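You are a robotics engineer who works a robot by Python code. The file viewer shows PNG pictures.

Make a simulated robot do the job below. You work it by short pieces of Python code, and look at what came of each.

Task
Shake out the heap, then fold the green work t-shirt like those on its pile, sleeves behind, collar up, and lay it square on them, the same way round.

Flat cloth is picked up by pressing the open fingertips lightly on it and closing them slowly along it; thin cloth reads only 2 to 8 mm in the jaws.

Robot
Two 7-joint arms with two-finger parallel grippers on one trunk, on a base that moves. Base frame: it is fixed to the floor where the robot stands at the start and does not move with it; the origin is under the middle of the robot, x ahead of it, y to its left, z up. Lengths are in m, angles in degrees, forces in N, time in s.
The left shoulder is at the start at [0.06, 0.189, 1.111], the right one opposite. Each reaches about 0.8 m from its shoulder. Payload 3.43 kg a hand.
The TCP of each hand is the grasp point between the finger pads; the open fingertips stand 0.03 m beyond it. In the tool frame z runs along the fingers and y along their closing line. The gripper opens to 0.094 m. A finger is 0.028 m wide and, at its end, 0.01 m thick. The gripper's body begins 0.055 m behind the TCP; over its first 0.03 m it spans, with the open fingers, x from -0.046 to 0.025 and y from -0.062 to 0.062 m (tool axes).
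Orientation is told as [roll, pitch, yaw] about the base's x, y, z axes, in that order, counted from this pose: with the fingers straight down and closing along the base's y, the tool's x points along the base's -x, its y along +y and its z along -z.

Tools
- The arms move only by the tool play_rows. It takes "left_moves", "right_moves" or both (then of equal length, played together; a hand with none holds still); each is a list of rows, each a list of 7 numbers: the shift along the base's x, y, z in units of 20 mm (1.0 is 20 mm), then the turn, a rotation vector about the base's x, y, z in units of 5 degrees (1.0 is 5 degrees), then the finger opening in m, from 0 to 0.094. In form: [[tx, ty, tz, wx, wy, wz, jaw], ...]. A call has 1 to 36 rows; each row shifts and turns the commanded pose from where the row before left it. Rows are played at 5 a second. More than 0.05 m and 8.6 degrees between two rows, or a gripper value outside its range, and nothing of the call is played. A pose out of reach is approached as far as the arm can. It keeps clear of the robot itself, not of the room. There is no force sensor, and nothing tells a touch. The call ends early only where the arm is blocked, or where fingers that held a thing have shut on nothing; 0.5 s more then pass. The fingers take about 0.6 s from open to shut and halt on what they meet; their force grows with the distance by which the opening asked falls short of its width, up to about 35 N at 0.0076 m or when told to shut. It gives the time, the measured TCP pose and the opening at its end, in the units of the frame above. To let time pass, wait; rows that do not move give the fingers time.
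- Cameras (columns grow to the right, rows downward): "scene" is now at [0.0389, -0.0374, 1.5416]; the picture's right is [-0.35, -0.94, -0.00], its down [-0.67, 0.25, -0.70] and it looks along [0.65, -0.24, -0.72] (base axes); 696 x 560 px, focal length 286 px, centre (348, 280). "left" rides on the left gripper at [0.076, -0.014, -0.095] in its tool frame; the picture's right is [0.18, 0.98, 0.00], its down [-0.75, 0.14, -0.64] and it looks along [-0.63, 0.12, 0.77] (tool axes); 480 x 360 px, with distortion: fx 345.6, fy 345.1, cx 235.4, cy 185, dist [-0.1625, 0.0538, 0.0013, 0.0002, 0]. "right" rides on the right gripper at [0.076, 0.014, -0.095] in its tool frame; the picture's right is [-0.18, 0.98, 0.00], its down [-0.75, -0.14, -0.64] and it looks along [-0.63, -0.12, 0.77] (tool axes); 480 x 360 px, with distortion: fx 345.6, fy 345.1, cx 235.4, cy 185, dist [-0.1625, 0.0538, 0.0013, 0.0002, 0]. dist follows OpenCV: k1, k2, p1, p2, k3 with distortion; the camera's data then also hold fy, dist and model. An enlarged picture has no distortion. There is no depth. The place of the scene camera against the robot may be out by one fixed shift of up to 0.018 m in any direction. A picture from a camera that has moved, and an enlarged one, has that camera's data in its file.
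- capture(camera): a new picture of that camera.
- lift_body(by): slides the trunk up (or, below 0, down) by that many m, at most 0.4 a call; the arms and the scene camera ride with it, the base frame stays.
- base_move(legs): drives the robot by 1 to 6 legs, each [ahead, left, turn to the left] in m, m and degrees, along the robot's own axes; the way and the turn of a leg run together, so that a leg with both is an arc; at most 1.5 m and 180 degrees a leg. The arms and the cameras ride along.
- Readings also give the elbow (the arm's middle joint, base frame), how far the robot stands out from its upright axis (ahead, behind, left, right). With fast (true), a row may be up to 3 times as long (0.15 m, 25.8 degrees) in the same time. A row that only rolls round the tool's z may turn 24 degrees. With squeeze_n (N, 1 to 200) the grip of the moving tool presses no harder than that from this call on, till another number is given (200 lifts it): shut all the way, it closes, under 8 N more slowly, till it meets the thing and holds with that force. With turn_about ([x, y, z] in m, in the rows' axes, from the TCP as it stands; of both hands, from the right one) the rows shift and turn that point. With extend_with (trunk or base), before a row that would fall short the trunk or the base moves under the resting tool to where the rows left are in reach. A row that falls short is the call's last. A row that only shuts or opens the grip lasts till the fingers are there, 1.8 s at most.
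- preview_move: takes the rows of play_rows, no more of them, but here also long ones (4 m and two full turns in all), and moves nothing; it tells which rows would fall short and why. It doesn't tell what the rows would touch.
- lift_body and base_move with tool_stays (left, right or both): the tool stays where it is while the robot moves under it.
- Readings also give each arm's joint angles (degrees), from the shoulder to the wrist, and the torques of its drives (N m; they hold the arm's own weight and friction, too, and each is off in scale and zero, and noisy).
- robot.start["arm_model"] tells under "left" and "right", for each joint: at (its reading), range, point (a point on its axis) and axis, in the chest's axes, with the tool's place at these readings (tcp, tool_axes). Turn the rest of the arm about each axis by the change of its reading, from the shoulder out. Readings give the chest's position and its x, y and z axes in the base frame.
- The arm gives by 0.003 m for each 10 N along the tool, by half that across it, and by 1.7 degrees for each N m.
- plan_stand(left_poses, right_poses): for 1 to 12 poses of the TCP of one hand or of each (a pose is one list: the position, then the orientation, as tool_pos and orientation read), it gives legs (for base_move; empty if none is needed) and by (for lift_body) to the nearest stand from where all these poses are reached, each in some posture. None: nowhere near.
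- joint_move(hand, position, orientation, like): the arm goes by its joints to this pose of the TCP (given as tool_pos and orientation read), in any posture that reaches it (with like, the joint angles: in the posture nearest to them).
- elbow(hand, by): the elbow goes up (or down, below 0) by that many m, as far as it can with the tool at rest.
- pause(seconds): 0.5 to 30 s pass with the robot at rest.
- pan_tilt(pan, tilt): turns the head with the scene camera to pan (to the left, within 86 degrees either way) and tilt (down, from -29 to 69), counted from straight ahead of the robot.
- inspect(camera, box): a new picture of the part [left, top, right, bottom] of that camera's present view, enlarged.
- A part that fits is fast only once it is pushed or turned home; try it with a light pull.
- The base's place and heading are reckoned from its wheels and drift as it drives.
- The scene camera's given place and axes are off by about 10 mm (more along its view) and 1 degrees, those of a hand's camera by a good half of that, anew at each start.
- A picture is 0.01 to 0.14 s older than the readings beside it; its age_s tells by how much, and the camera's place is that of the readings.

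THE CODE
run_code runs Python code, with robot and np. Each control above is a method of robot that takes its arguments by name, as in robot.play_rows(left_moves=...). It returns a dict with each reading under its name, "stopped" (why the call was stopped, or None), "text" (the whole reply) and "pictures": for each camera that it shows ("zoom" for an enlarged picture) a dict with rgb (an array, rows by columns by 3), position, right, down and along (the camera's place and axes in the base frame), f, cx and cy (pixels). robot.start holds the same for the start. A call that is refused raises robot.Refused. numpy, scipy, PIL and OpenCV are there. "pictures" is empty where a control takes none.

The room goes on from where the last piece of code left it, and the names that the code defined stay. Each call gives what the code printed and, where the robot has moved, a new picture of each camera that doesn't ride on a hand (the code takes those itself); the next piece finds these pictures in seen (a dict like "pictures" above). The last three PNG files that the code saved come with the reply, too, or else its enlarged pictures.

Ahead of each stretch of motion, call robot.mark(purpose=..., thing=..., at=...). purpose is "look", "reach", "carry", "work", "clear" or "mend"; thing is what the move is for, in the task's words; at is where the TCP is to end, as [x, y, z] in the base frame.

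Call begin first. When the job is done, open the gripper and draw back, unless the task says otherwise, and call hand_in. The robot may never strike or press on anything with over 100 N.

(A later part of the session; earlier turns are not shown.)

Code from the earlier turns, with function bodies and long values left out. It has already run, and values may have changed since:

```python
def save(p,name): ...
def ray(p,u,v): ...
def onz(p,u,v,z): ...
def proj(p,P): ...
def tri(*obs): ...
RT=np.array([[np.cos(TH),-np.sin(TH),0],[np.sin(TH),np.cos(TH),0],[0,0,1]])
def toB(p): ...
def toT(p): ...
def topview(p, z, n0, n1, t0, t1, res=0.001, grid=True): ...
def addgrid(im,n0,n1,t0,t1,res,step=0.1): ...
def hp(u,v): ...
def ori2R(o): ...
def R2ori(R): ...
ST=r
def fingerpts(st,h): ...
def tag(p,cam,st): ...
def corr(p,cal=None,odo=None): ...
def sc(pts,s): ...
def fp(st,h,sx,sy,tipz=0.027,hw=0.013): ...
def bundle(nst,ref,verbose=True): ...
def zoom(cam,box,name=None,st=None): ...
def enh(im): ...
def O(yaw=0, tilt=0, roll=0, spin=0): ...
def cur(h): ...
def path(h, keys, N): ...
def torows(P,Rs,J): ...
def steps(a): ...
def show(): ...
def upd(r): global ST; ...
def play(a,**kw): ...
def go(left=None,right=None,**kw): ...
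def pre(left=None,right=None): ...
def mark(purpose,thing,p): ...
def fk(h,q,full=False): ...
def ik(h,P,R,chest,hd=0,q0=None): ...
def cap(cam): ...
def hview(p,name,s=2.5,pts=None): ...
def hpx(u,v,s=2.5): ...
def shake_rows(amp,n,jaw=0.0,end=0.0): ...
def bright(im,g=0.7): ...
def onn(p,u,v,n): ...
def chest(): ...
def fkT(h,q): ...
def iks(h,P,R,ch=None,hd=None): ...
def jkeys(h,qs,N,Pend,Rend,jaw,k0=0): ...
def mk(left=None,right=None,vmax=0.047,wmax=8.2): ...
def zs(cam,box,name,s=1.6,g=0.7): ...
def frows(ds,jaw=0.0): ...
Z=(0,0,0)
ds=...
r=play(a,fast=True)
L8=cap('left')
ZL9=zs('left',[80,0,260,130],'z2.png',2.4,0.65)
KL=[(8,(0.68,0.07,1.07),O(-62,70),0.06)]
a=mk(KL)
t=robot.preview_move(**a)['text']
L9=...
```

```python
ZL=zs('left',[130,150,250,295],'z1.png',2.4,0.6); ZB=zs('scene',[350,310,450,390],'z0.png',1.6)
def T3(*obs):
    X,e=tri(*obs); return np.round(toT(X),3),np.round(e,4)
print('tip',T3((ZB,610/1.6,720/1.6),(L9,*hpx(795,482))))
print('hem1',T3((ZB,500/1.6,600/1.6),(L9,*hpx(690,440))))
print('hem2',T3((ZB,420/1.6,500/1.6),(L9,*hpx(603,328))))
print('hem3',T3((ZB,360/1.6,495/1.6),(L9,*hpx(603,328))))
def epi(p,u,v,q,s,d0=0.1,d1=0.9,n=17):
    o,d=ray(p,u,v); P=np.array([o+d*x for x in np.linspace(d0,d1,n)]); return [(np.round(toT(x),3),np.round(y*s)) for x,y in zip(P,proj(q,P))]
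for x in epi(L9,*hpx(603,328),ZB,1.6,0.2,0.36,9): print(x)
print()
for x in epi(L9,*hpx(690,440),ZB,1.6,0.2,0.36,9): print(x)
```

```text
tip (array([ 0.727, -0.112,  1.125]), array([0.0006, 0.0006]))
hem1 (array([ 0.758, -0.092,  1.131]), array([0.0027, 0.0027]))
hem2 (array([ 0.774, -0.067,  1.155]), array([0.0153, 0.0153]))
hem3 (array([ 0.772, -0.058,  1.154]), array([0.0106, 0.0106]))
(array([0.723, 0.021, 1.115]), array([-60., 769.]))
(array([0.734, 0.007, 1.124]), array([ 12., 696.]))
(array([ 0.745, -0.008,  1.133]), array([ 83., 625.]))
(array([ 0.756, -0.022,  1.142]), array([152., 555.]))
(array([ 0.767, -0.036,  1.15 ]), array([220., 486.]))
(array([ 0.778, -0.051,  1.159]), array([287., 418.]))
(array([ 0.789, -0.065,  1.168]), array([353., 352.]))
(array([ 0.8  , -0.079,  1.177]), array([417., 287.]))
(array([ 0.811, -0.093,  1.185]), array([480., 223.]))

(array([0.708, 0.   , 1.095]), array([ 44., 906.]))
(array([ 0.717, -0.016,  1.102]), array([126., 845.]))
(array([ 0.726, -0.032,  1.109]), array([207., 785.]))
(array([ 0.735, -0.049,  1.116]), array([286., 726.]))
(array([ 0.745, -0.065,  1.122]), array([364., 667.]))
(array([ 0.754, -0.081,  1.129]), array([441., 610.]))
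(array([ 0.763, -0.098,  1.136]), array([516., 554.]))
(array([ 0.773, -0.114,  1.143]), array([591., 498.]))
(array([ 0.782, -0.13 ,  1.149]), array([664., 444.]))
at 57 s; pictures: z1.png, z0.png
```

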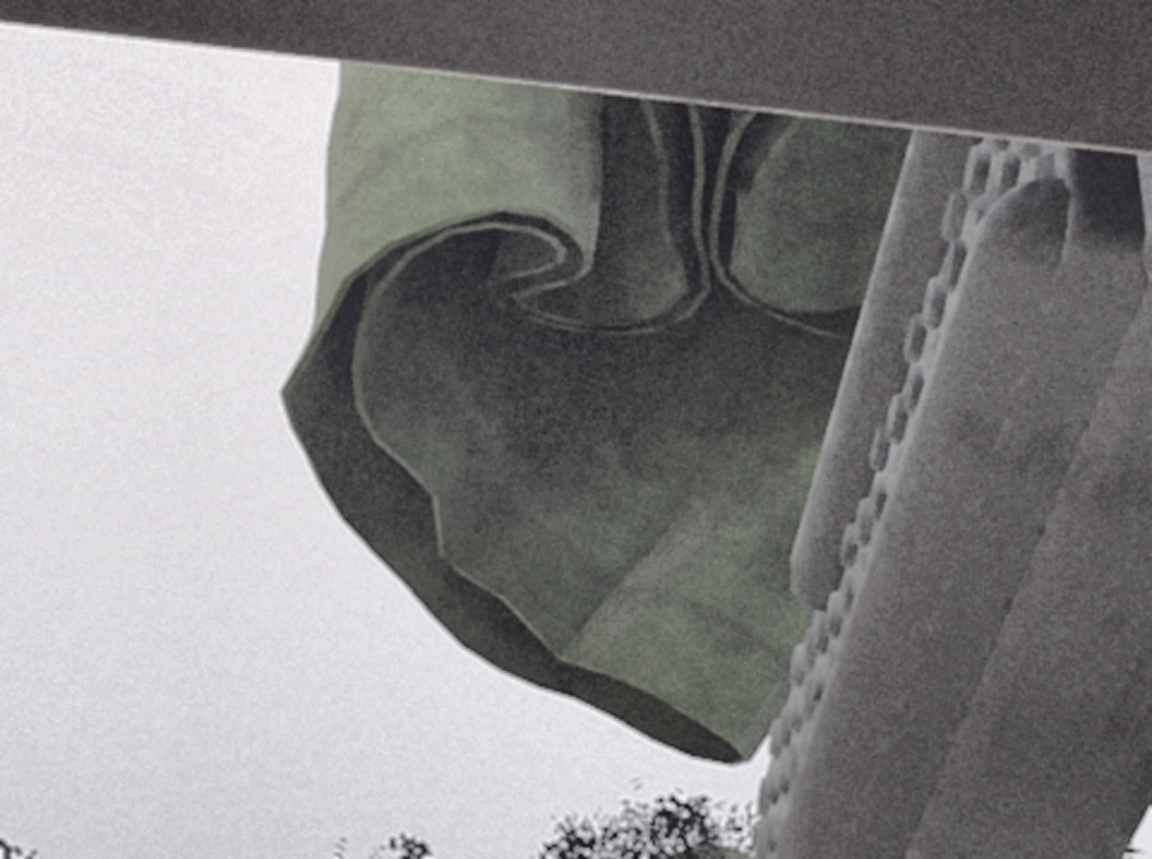

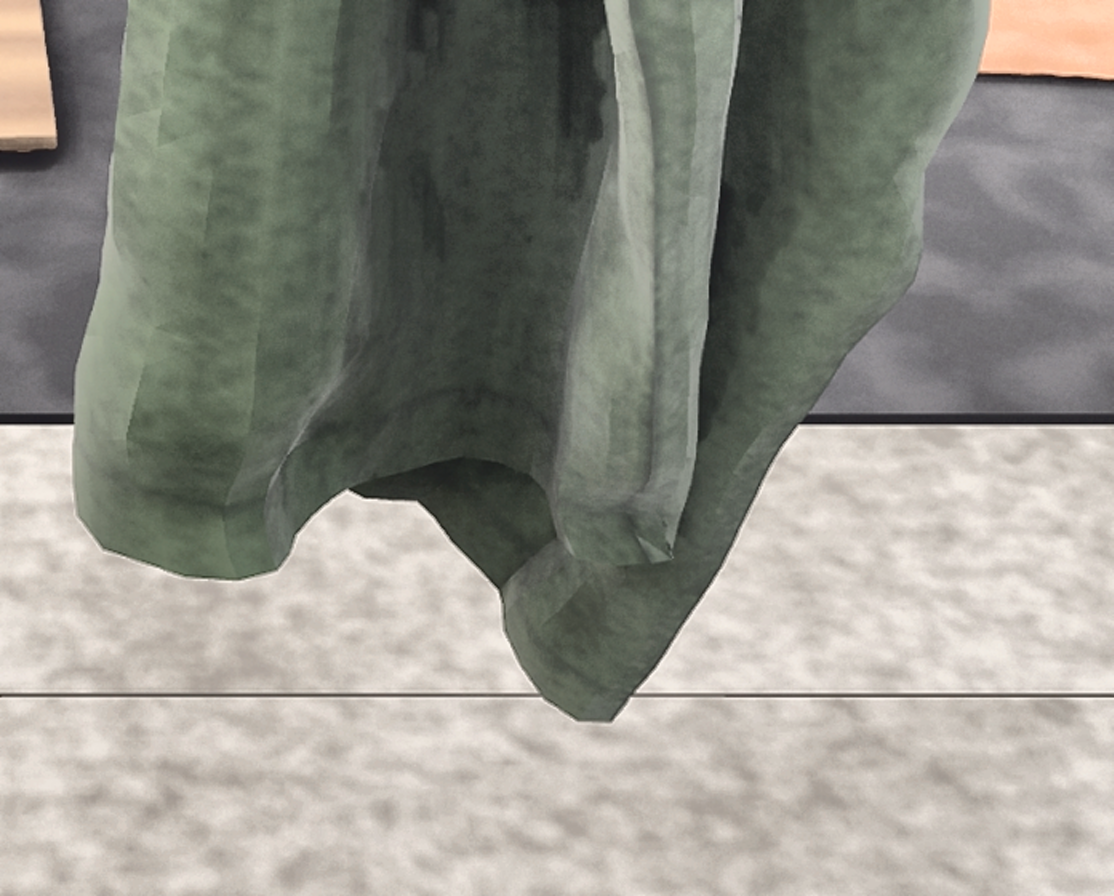

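```python
print('A',T3((ZB,672/1.6,556/1.6),(ZL9,842/2.4,588/2.4)))
print('flute',T3((ZB,280/1.6,568/1.6),(ZL9,660/2.4,398/2.4)))
for x in epi(L8,*hpx(975,690),ZB,1.6,0.25,0.45,6): print(x)
Rg=O(12,122,15)
print(np.round(Rg,2))
for P in [(0.675,-0.122,1.085),(0.733,-0.111,1.135)]:
    q,e,a_=ik('left',P,Rg,*chest()); print(np.round(q),round(e,1),[np.round(x) for x in iks('left',P,Rg)])
KL=[(6,(0.675,-0.04,1.06),O(-25,98,5),0.05),(12,(0.682,-0.122,1.092),Rg,0.045)]
pre(KL)
```

```text
A (array([ 0.684, -0.11 ,  1.2  ]), array([0.0027, 0.0027]))
flute (array([ 0.673, -0.039,  1.208]), array([0.0007, 0.0007]))
(array([ 0.616, -0.023,  1.216]), array([208., 783.]))
(array([ 0.63 , -0.059,  1.226]), array([435., 669.]))
(array([ 0.644, -0.095,  1.237]), array([655., 559.]))
(array([ 0.657, -0.131,  1.247]), array([869., 451.]))
(array([ 0.671, -0.167,  1.258]), array([1076.,  347.]))
(array([ 0.684, -0.203,  1.269]), array([1278.,  246.]))
[[ 0.52 -0.42  0.75]
 [ 0.11  0.9   0.42]
 [-0.85 -0.14  0.51]]
[ -54.   66.   10.   68.   66. -111.  -29.] 0.0 [array([ -54.,   60.,   23.,   58.,   65., -110.,  -32.])]
[ -48.   65.    5.   64.   59. -103.  -36.] 0.0 [array([ -48.,   60.,   18.,   55.,   59., -102.,  -38.])]
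{'left_moves': (13, np.float64(0.02), np.float64(7.9))}
every row is in reach
at 57 s; pictures: scene
```

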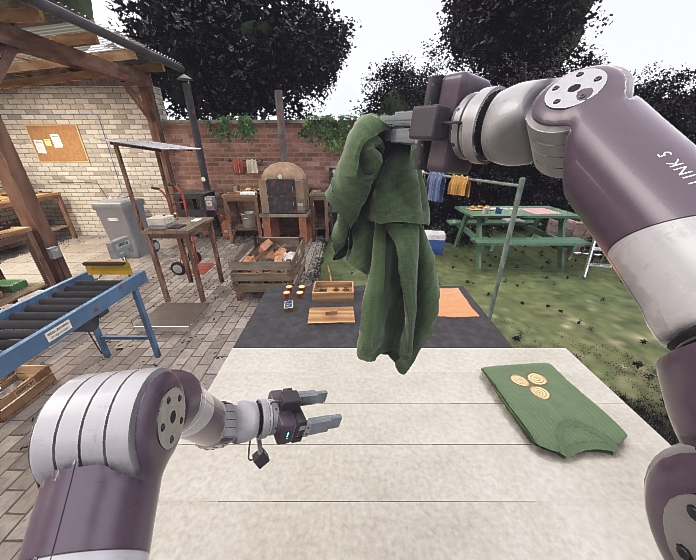

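```python
Rg=O(14,120,0,-18); print(np.round(Rg,2))
Pg=np.array([0.732,-0.111,1.135]); Pp=Pg-0.06*Rg[:,2]
KL=[(6,(0.675,-0.04,1.075),O(-25,96,0,-8),0.05),(12,Pp,Rg,0.045)]
a=mk(KL); print(steps(a)); t=robot.preview_move(**a)['text']; print(t)
if t.startswith('every'):
    mark('reach','hem corner of the t-shirt',Pg)
    play(a); show()
    L10=cap('left'); L10['rgb']=bright(L10['rgb'],0.7); hview(L10,'l.png',pts=[(0.727,-0.112,1.125)])
    ZB=zs('scene',[350,320,460,410],'z0.png',1.6)
```

```text
[[ 0.39 -0.38  0.84]
 [ 0.41  0.89  0.21]
 [-0.82  0.27  0.5 ]]
{'left_moves': (12, np.float64(0.02), np.float64(8.2))}
every row is in reach
left [ 0.6819 -0.1238  1.1057] z [0.84 0.21 0.5 ] y [-0.38  0.89  0.27] w 0.0467 q [-52.0, 49.9, 24.6, 75.1, 54.8, -104.6, -46.3]
right [ 0.6805 -0.0613  1.6001] z [0.82 0.57 0.04] y [-0.02  0.09 -1.  ] w 0.0064 q [-2.3, 16.1, -20.1, 62.4, -127.1, -42.5, 52.1]
t 60.2 chest [ 0.172 -0.002  1.109] head 0.4 stopped None out [0.56, 0.25, 0.28, 0.26]
at 61 s; pictures: scene, l.png, z0.png
```

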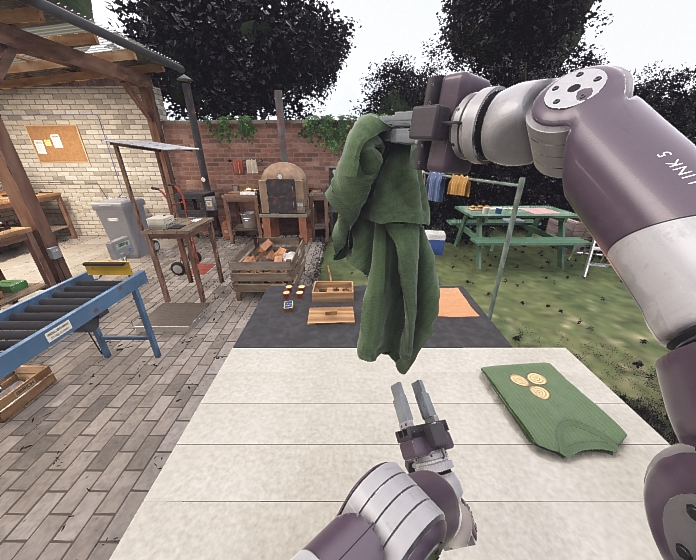

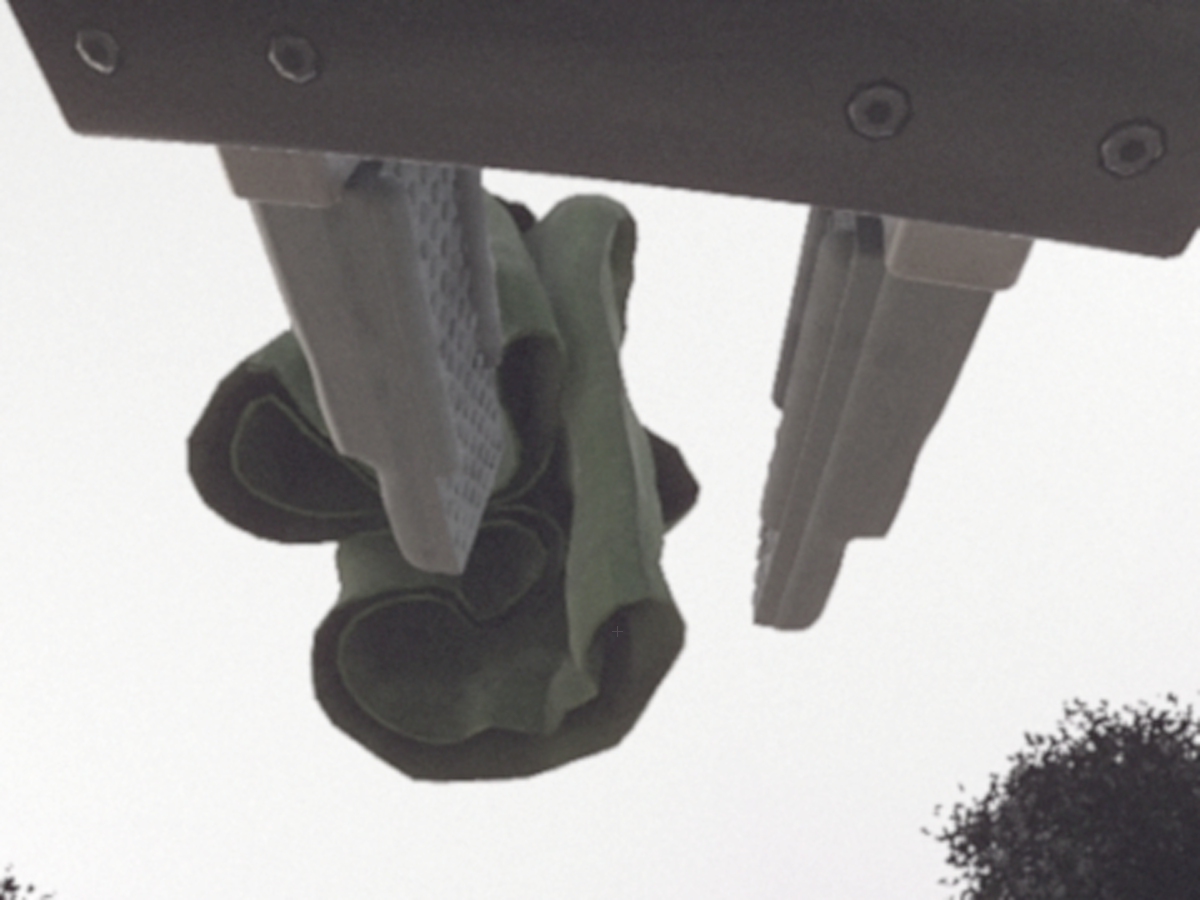

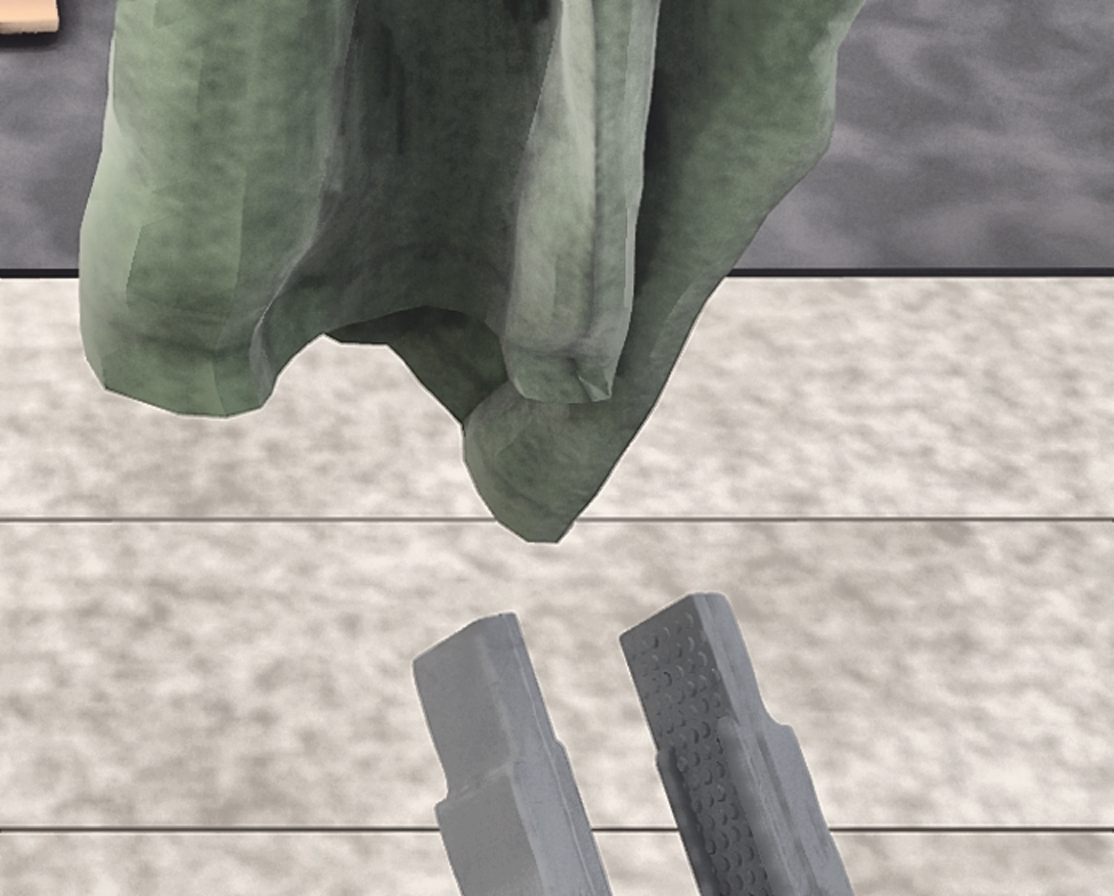

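```python
Pg=np.array([0.736,-0.113,1.140])
go(left=[(4,Pg,Rg,0.045)])
go(left=[(1,None,None,0.0)])
show()
L11=cap('left'); L11['rgb']=bright(L11['rgb'],0.6); hview(L11,'l.png',2)
ZB=zs('scene',[350,320,460,410],'z0.png',1.4)
```

```text
left [ 0.7367 -0.1127  1.1396] z [0.84 0.21 0.5 ] y [-0.38  0.89  0.27] w 0.0064 q [-46.0, 50.3, 20.4, 71.2, 48.9, -97.1, -50.5]
right [ 0.6804 -0.0611  1.6002] z [0.82 0.57 0.04] y [-0.02  0.09 -1.  ] w 0.0064 q [-2.3, 16.1, -20.1, 62.4, -127.1, -42.5, 52.0]
t 63.2 chest [ 0.172 -0.002  1.109] head 0.4 stopped None out [0.6, 0.25, 0.28, 0.26]
at 65 s; pictures: scene, l.png, z0.png
```

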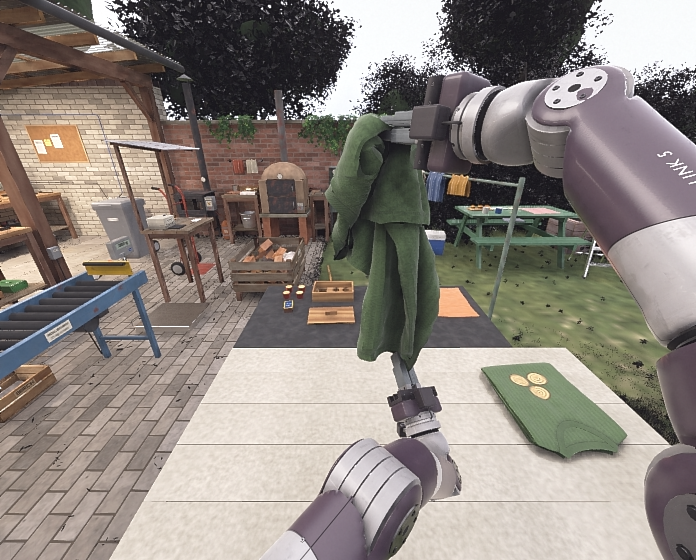

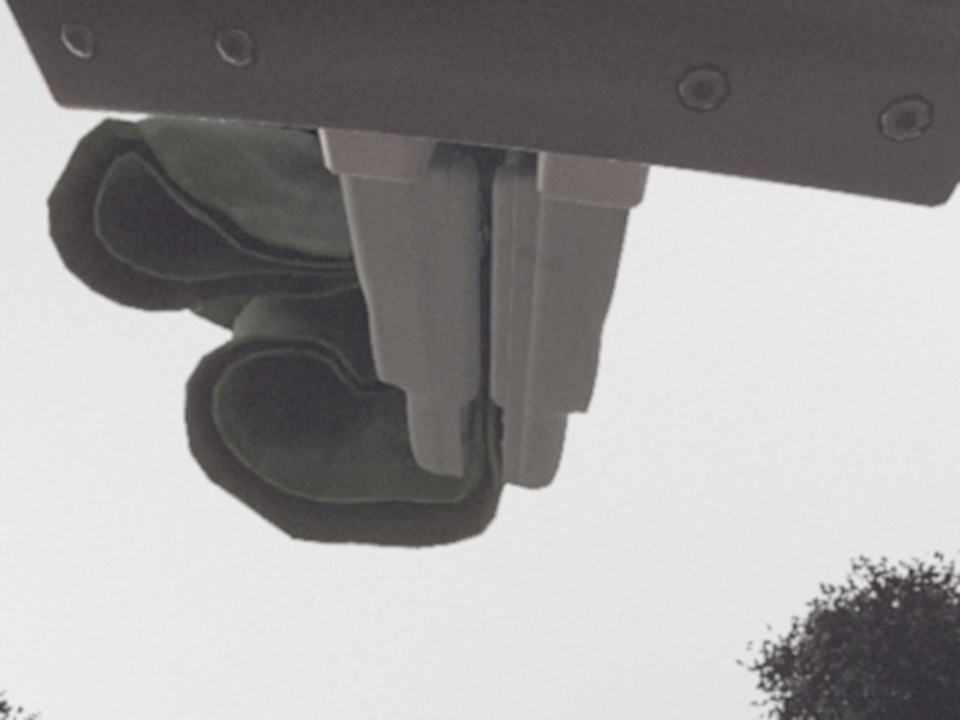

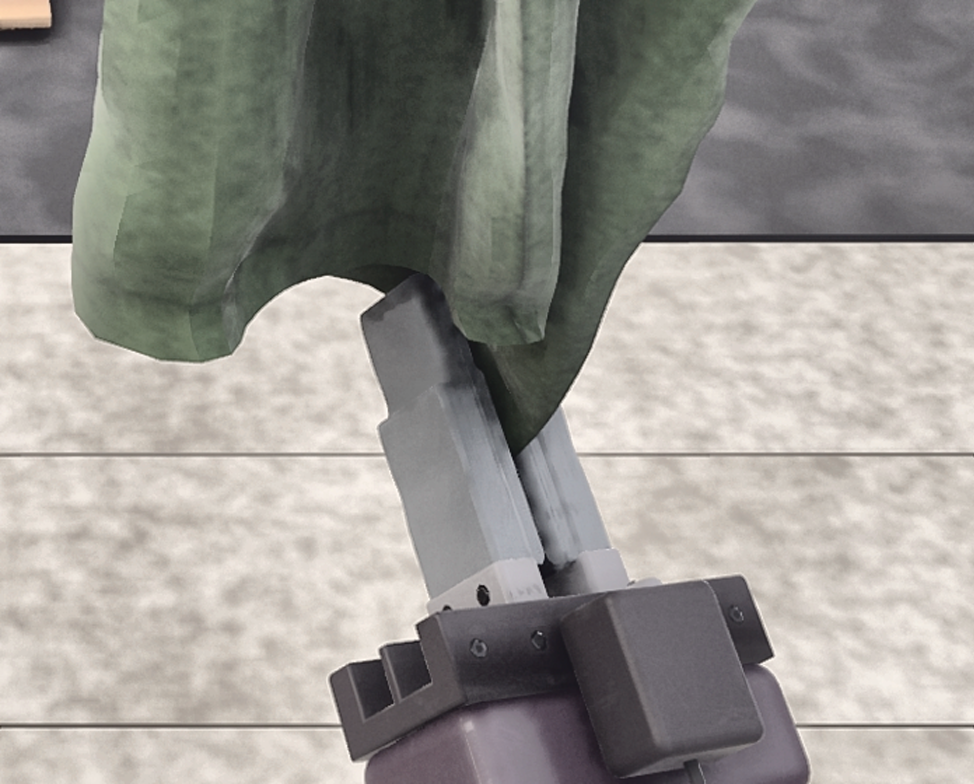

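```python
def follow(h,keys,N=None,ch=None,hd=None,q0=None,every=3):
    N=N or keys[-1][0]; P,Rs,J=path(h,keys,N)
    if ch is None: ch,hd=chest()
    q=np.array(q0 if q0 is not None else ST[h+'_joint angles'])
    for i in range(1,N+1):
        q,e,a=ik(h,P[i],Rs[i],ch,hd,q)
        if i%every==0 or i==N or e>2: print('  ',h,i,np.round(q).astype(int),round(e,1),round(a,1))
    return q
KL=[(6,(0.75,0.05,1.20),O(0,112,0,-40),0),(14,(0.72,0.20,1.43),O(-25,98,0,-85),0)]
KR=[(6,(0.69,-0.10,1.57),O(32,92,0,85),0),(14,(0.70,-0.20,1.47),O(28,90,0,85),0)]
follow('left',KL);follow('right',KR); pre(KL,KR)
Pl,_,_=path('left',KL,14);Pr_,_,_=path('right',KR,14); print(np.round(np.linalg.norm(Pl-Pr_,axis=1),3))
```

```text
left 3 [-35  35  26  90  36 -93 -48] 0.0 0.0
   left 6 [-23  21  26 104  21 -85 -51] 0.0 0.0
   left 9 [ -7   9  21 112  -4 -71 -55] 0.0 0.0
   left 12 [  8   1  11 109 -37 -52 -43] 0.0 0.0
   left 14 [ 17   2   1  99 -67 -47 -20] 0.0 0.0
   right 3 [   1   14  -20   67 -123  -41   47] 0.0 0.0
   right 6 [   4   12  -19   74 -116  -41   39] 0.0 0.0
   right 9 [   9   10  -18   82 -107  -42   29] 0.0 0.0
   right 12 [ 16   8 -15  90 -97 -45  16] 0.0 0.0
   right 14 [ 21   7 -13  95 -91 -48   7] 0.0 0.0
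{'left_moves': (14, np.float64(0.042), np.float64(5.9)), 'right_moves': (14, np.float64(0.023), np.float64(0.6))}
every row is in reach
[0.467 0.458 0.448 0.436 0.424 0.413 0.404 0.394 0.384 0.375 0.368 0.366
 0.371 0.383 0.402]
at 67 s; pictures: scene
```

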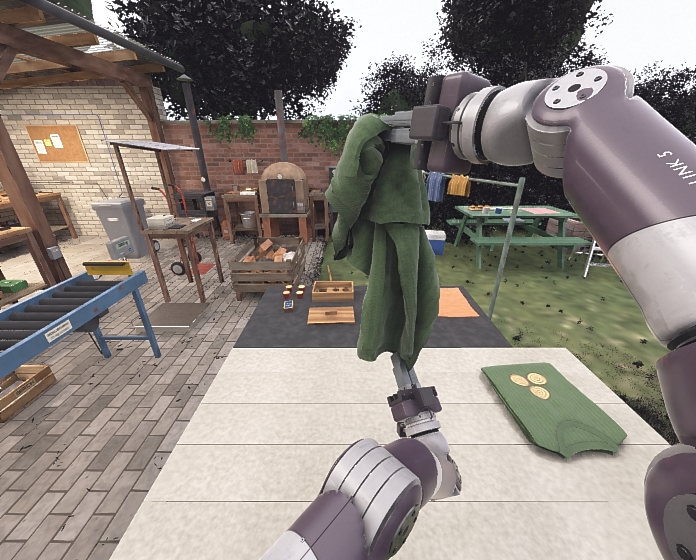

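```python
KL=[(6,(0.765,0.06,1.19),O(0,112,0,-40),0),(14,(0.72,0.24,1.44),O(-25,98,0,-85),0)]
mark('work','shake out the t-shirt: spread it',(0.72,0.24,1.44))
go(KL,KR); show()
Z11=zs('scene',[200,150,500,450],'z0.png',1.9)
```

```text
left [0.7197 0.24   1.4397] z [ 0.9  -0.42  0.14] y [-0.09  0.14  0.99] w 0.0064 q [24.2, 3.9, 2.1, 93.4, -72.1, -52.2, -13.6]
right [ 0.6992 -0.1984  1.4699] z [0.88 0.47 0.01] y [-0.04  0.08 -1.  ] w 0.0064 q [20.5, 6.4, -12.3, 94.4, -90.8, -48.6, 6.6]
t 71.3 chest [ 1.710e-01 -1.000e-03  1.109e+00] head 0.4 stopped None out [0.58, 0.25, 0.39, 0.34]
at 72 s; pictures: scene, z0.png
```

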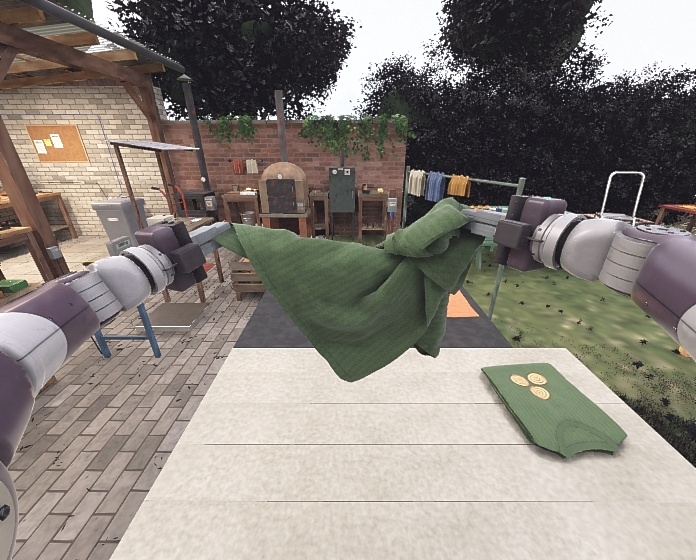

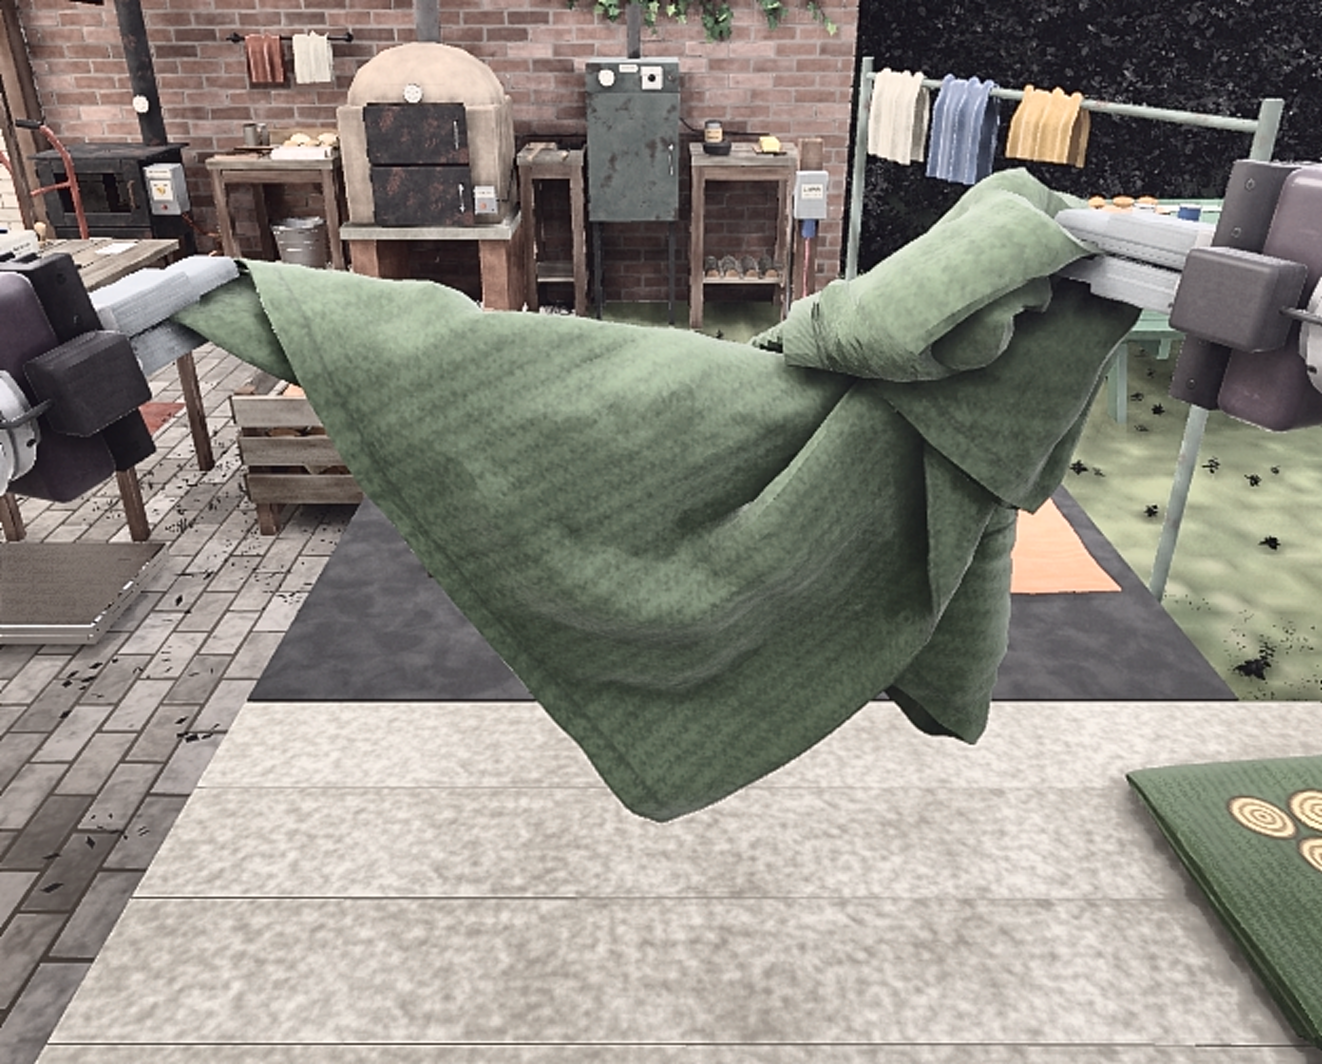

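```python
KL=[(3,None,None,0),(7,(0.715,0.19,1.51),O(-27,97,0,-85),0),(16,(0.68,0.06,1.62),O(-35,96,0,-85),0)]
KR=[(2,None,None,0.05),(6,(0.65,-0.26,1.44),O(30,85,0,65),0.06),(16,(0.61,-0.17,1.17),O(45,72,0,0),0.06)]
follow('left',KL,every=8);follow('right',KR,every=8)
a=mk(KL,KR); print(steps(a)); t=robot.preview_move(**a)['text']; print(t)
if t.startswith('every'):
    mark('work','shake out the t-shirt: hang it by the hem corner',(0.68,0.06,1.62))
    play(a); show()
    Z12=zs('scene',[230,200,430,480],'z0.png',1.9)
```

```text
left 8 [ 15   6  -6  81 -89 -43  10] 0.0 0.0
   left 16 [  -3   15  -15   56 -125  -41   52] 0.0 0.0
   right 8 [ 38   3 -10 102 -98 -68  36] 0.0 0.0
   right 16 [ 27   3   6 131 -88 -64  42] 0.0 0.0
{'left_moves': (16, np.float64(0.028), np.float64(0.9)), 'right_moves': (16, np.float64(0.046), np.float64(6.5))}
every row is in reach
left [0.6786 0.0595 1.6211] z [ 0.82 -0.57  0.1 ] y [-0.03  0.13  0.99] w 0.0064 q [-2.6, 14.8, -14.9, 56.3, -125.5, -40.9, 52.1]
right [ 0.6095 -0.1705  1.1694] z [ 0.67  0.67 -0.31] y [-0.71  0.7   0.  ] w 0.0596 q [26.5, 1.9, 8.1, 129.8, -88.1, -64.3, 42.9]
t 79.2 chest [ 1.710e-01 -1.000e-03  1.109e+00] head 0.4 stopped None out [0.54, 0.25, 0.26, 0.37]
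at 80 s; pictures: scene, z0.png
```

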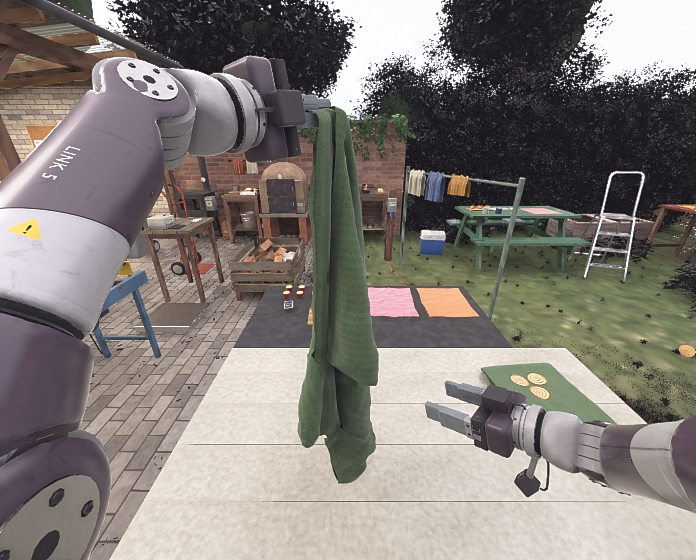

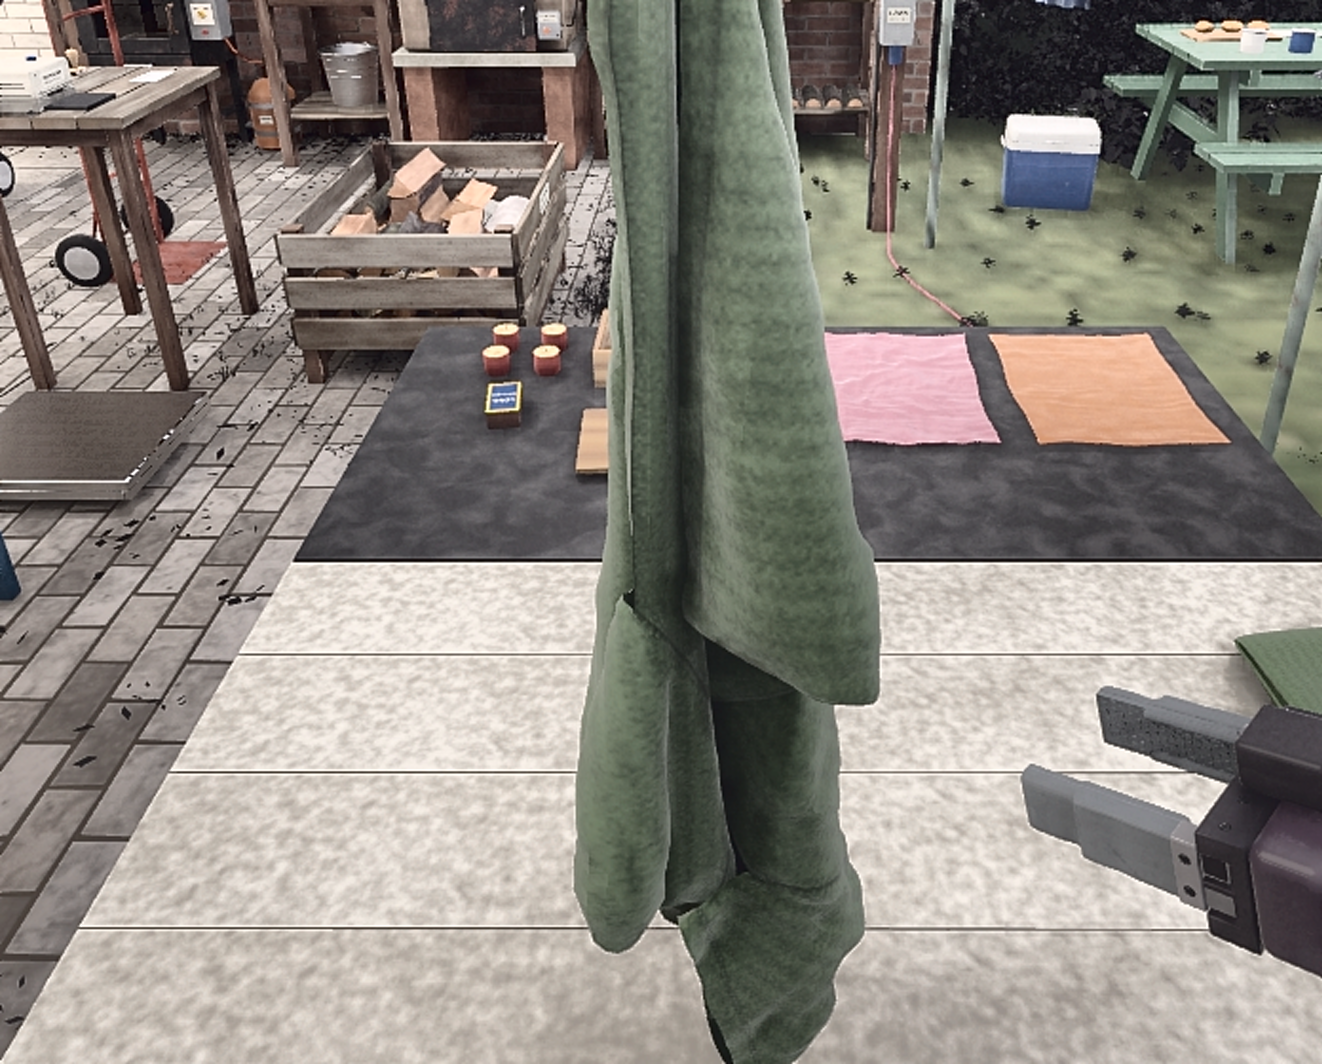

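```python
Z13=zs('scene',[270,335,410,495],'z0.png',1.9)
R12=cap('right'); R12['rgb']=bright(R12['rgb'],0.7); hview(R12,'r.png')
Z14=zs('scene',[270,80,410,340],'z1.png',1.9)
```

```text
at 83 s; pictures: z0.png, r.png, z1.png
```

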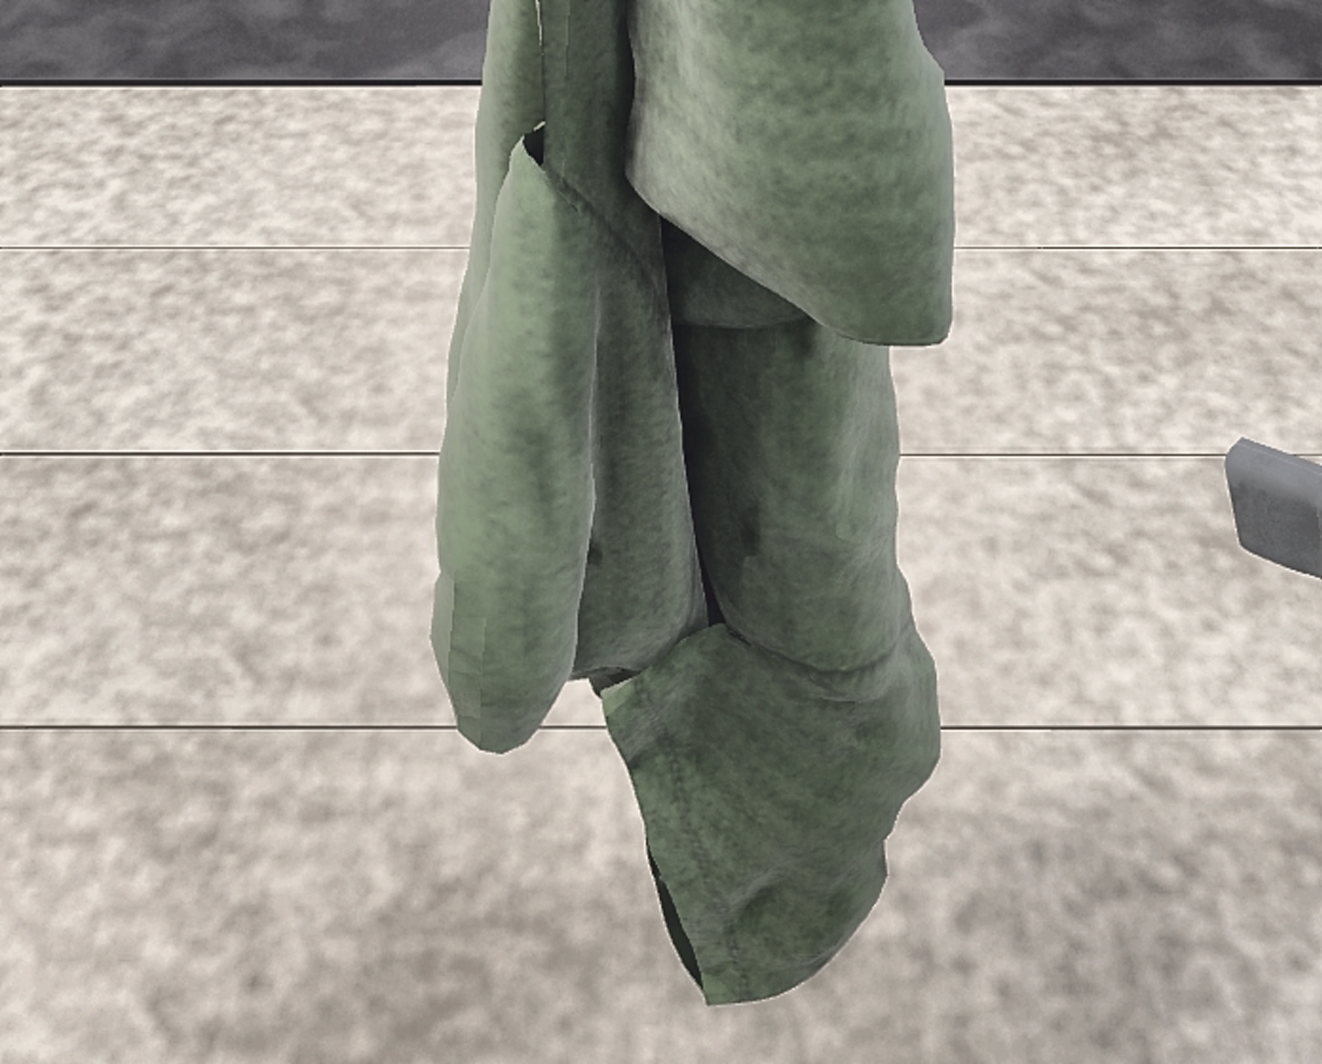

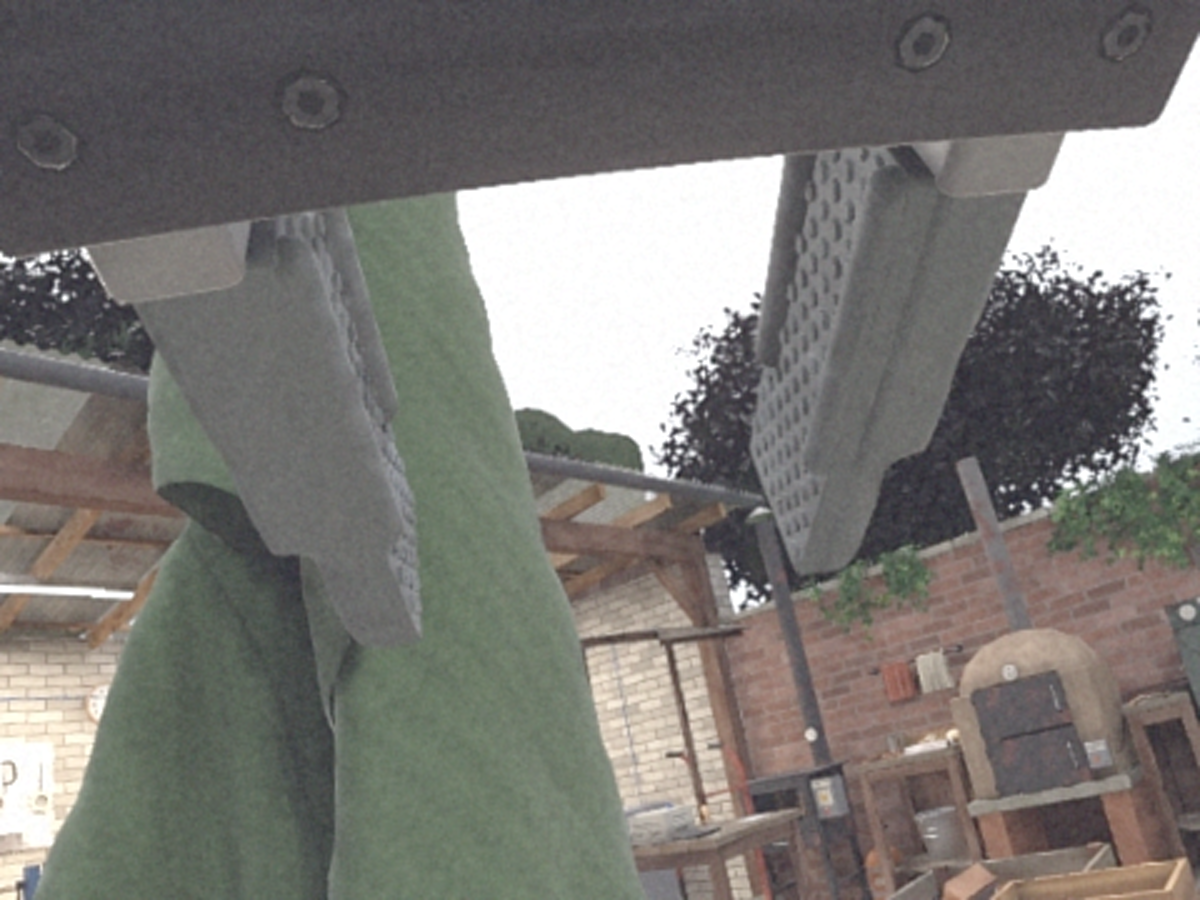

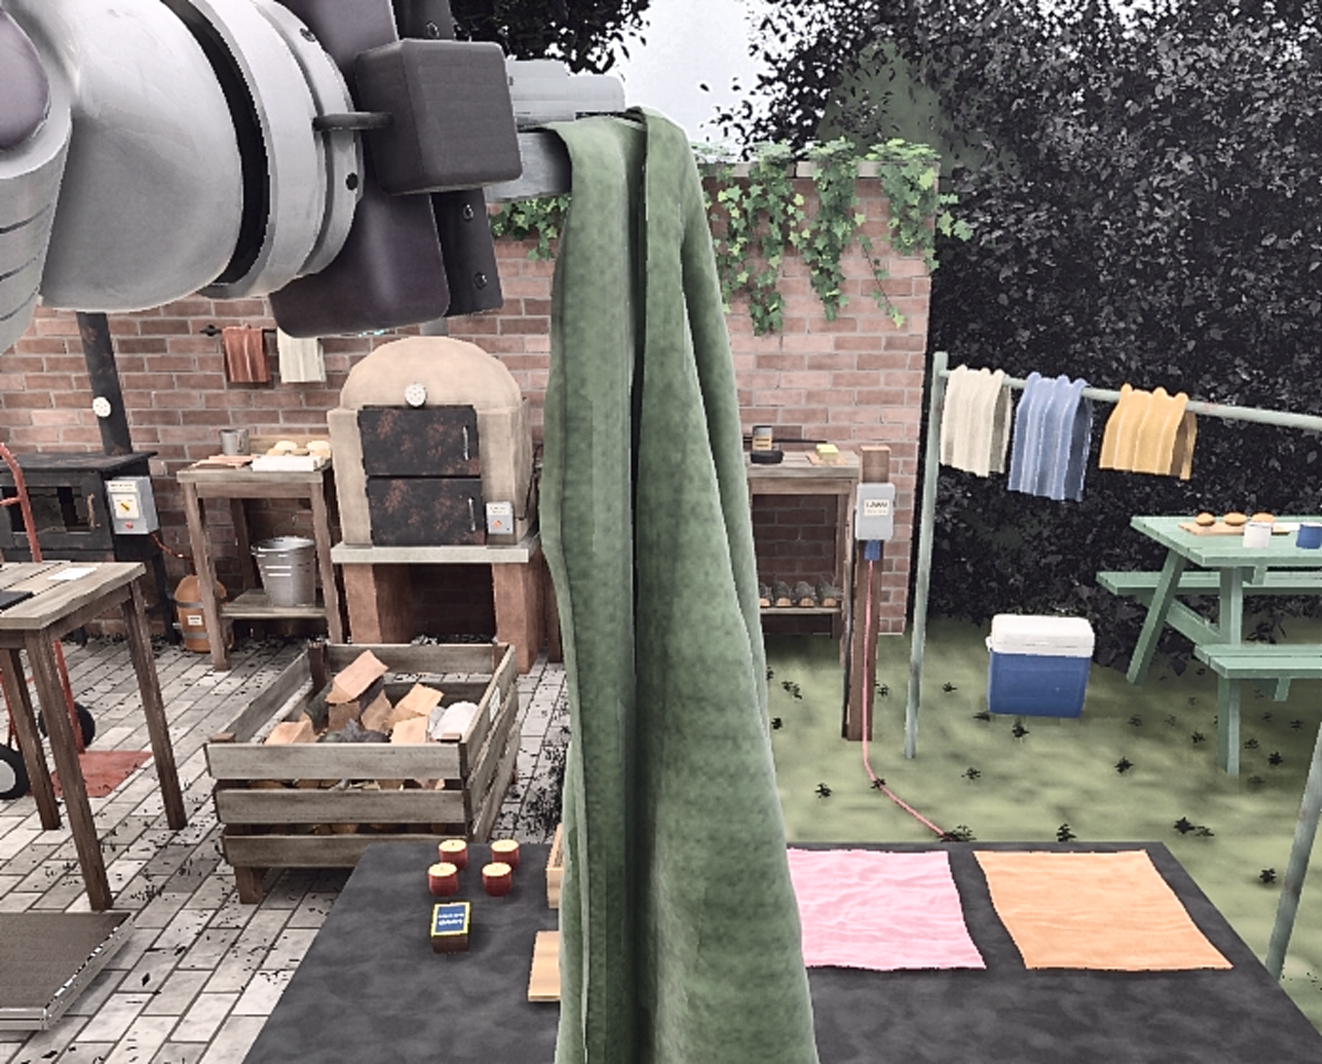

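```python
mark('work','shake out the t-shirt: hang it clear of the table',(0.68,0.06,1.74))
upd(robot.lift_body(by=0.12)); show()
KL=[(10,(0.72,0.08,1.73),O(5,96,0,-85),0)]
KR=[(10,(0.58,-0.09,1.13),O(42,66,0,0),0.06)]
follow('left',KL,every=3);follow('right',KR,every=5); pre(KL,KR)
Z13=zs('scene',[270,335,410,510],'z0.png',1.9)
```

```text
left [0.679  0.0595 1.7401] z [ 0.82 -0.57  0.1 ] y [-0.03  0.13  0.99] w 0.0064 q [-2.6, 14.5, -14.6, 56.7, -125.2, -40.7, 51.8]
right [ 0.6103 -0.1704  1.2895] z [ 0.67  0.67 -0.31] y [-0.71  0.71  0.  ] w 0.0596 q [26.4, 0.8, 10.0, 128.5, -88.2, -64.2, 43.3]
t 84.6 chest [ 0.171 -0.002  1.229] head 0.4 stopped None out [0.54, 0.25, 0.26, 0.37]
   left 3 [ -10   13  -14   59 -151  -29   71] 0.0 0.0
   left 5 [ -12   12  -12   60 -164  -24   81] 3.2 2.9
   left 6 [ -11   12  -12   62 -164  -22   80] 6.5 5.9
   left 7 [ -11   12  -12   64 -164  -19   80] 9.7 9.0
   left 8 [ -10   12  -12   65 -164  -17   79] 12.9 12.1
   left 9 [ -10   12  -12   67 -164  -14   78] 16.0 15.1
   left 10 [ -10   12  -12   68 -164  -11   77] 19.0 18.2
   right 5 [ 18   3  20 135 -72 -60  23] 0.0 0.0
   right 10 [  8   9  33 134 -51 -63   4] 0.0 0.0
{'left_moves': (10, np.float64(0.005), np.float64(4.0)), 'right_moves': (10, np.float64(0.018), np.float64(0.7))}
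left hand would fall short: row 5, 6, 7, 8, 9, 10 (row 5: joint 5 at its end (1 is at the shoulder); short by 0.003 m and 3.0 degrees; another posture of the arm reaches the last pose; with extend_with the robot looks for a place from which the rows are in reach)
at 85 s; pictures: scene, z0.png
```

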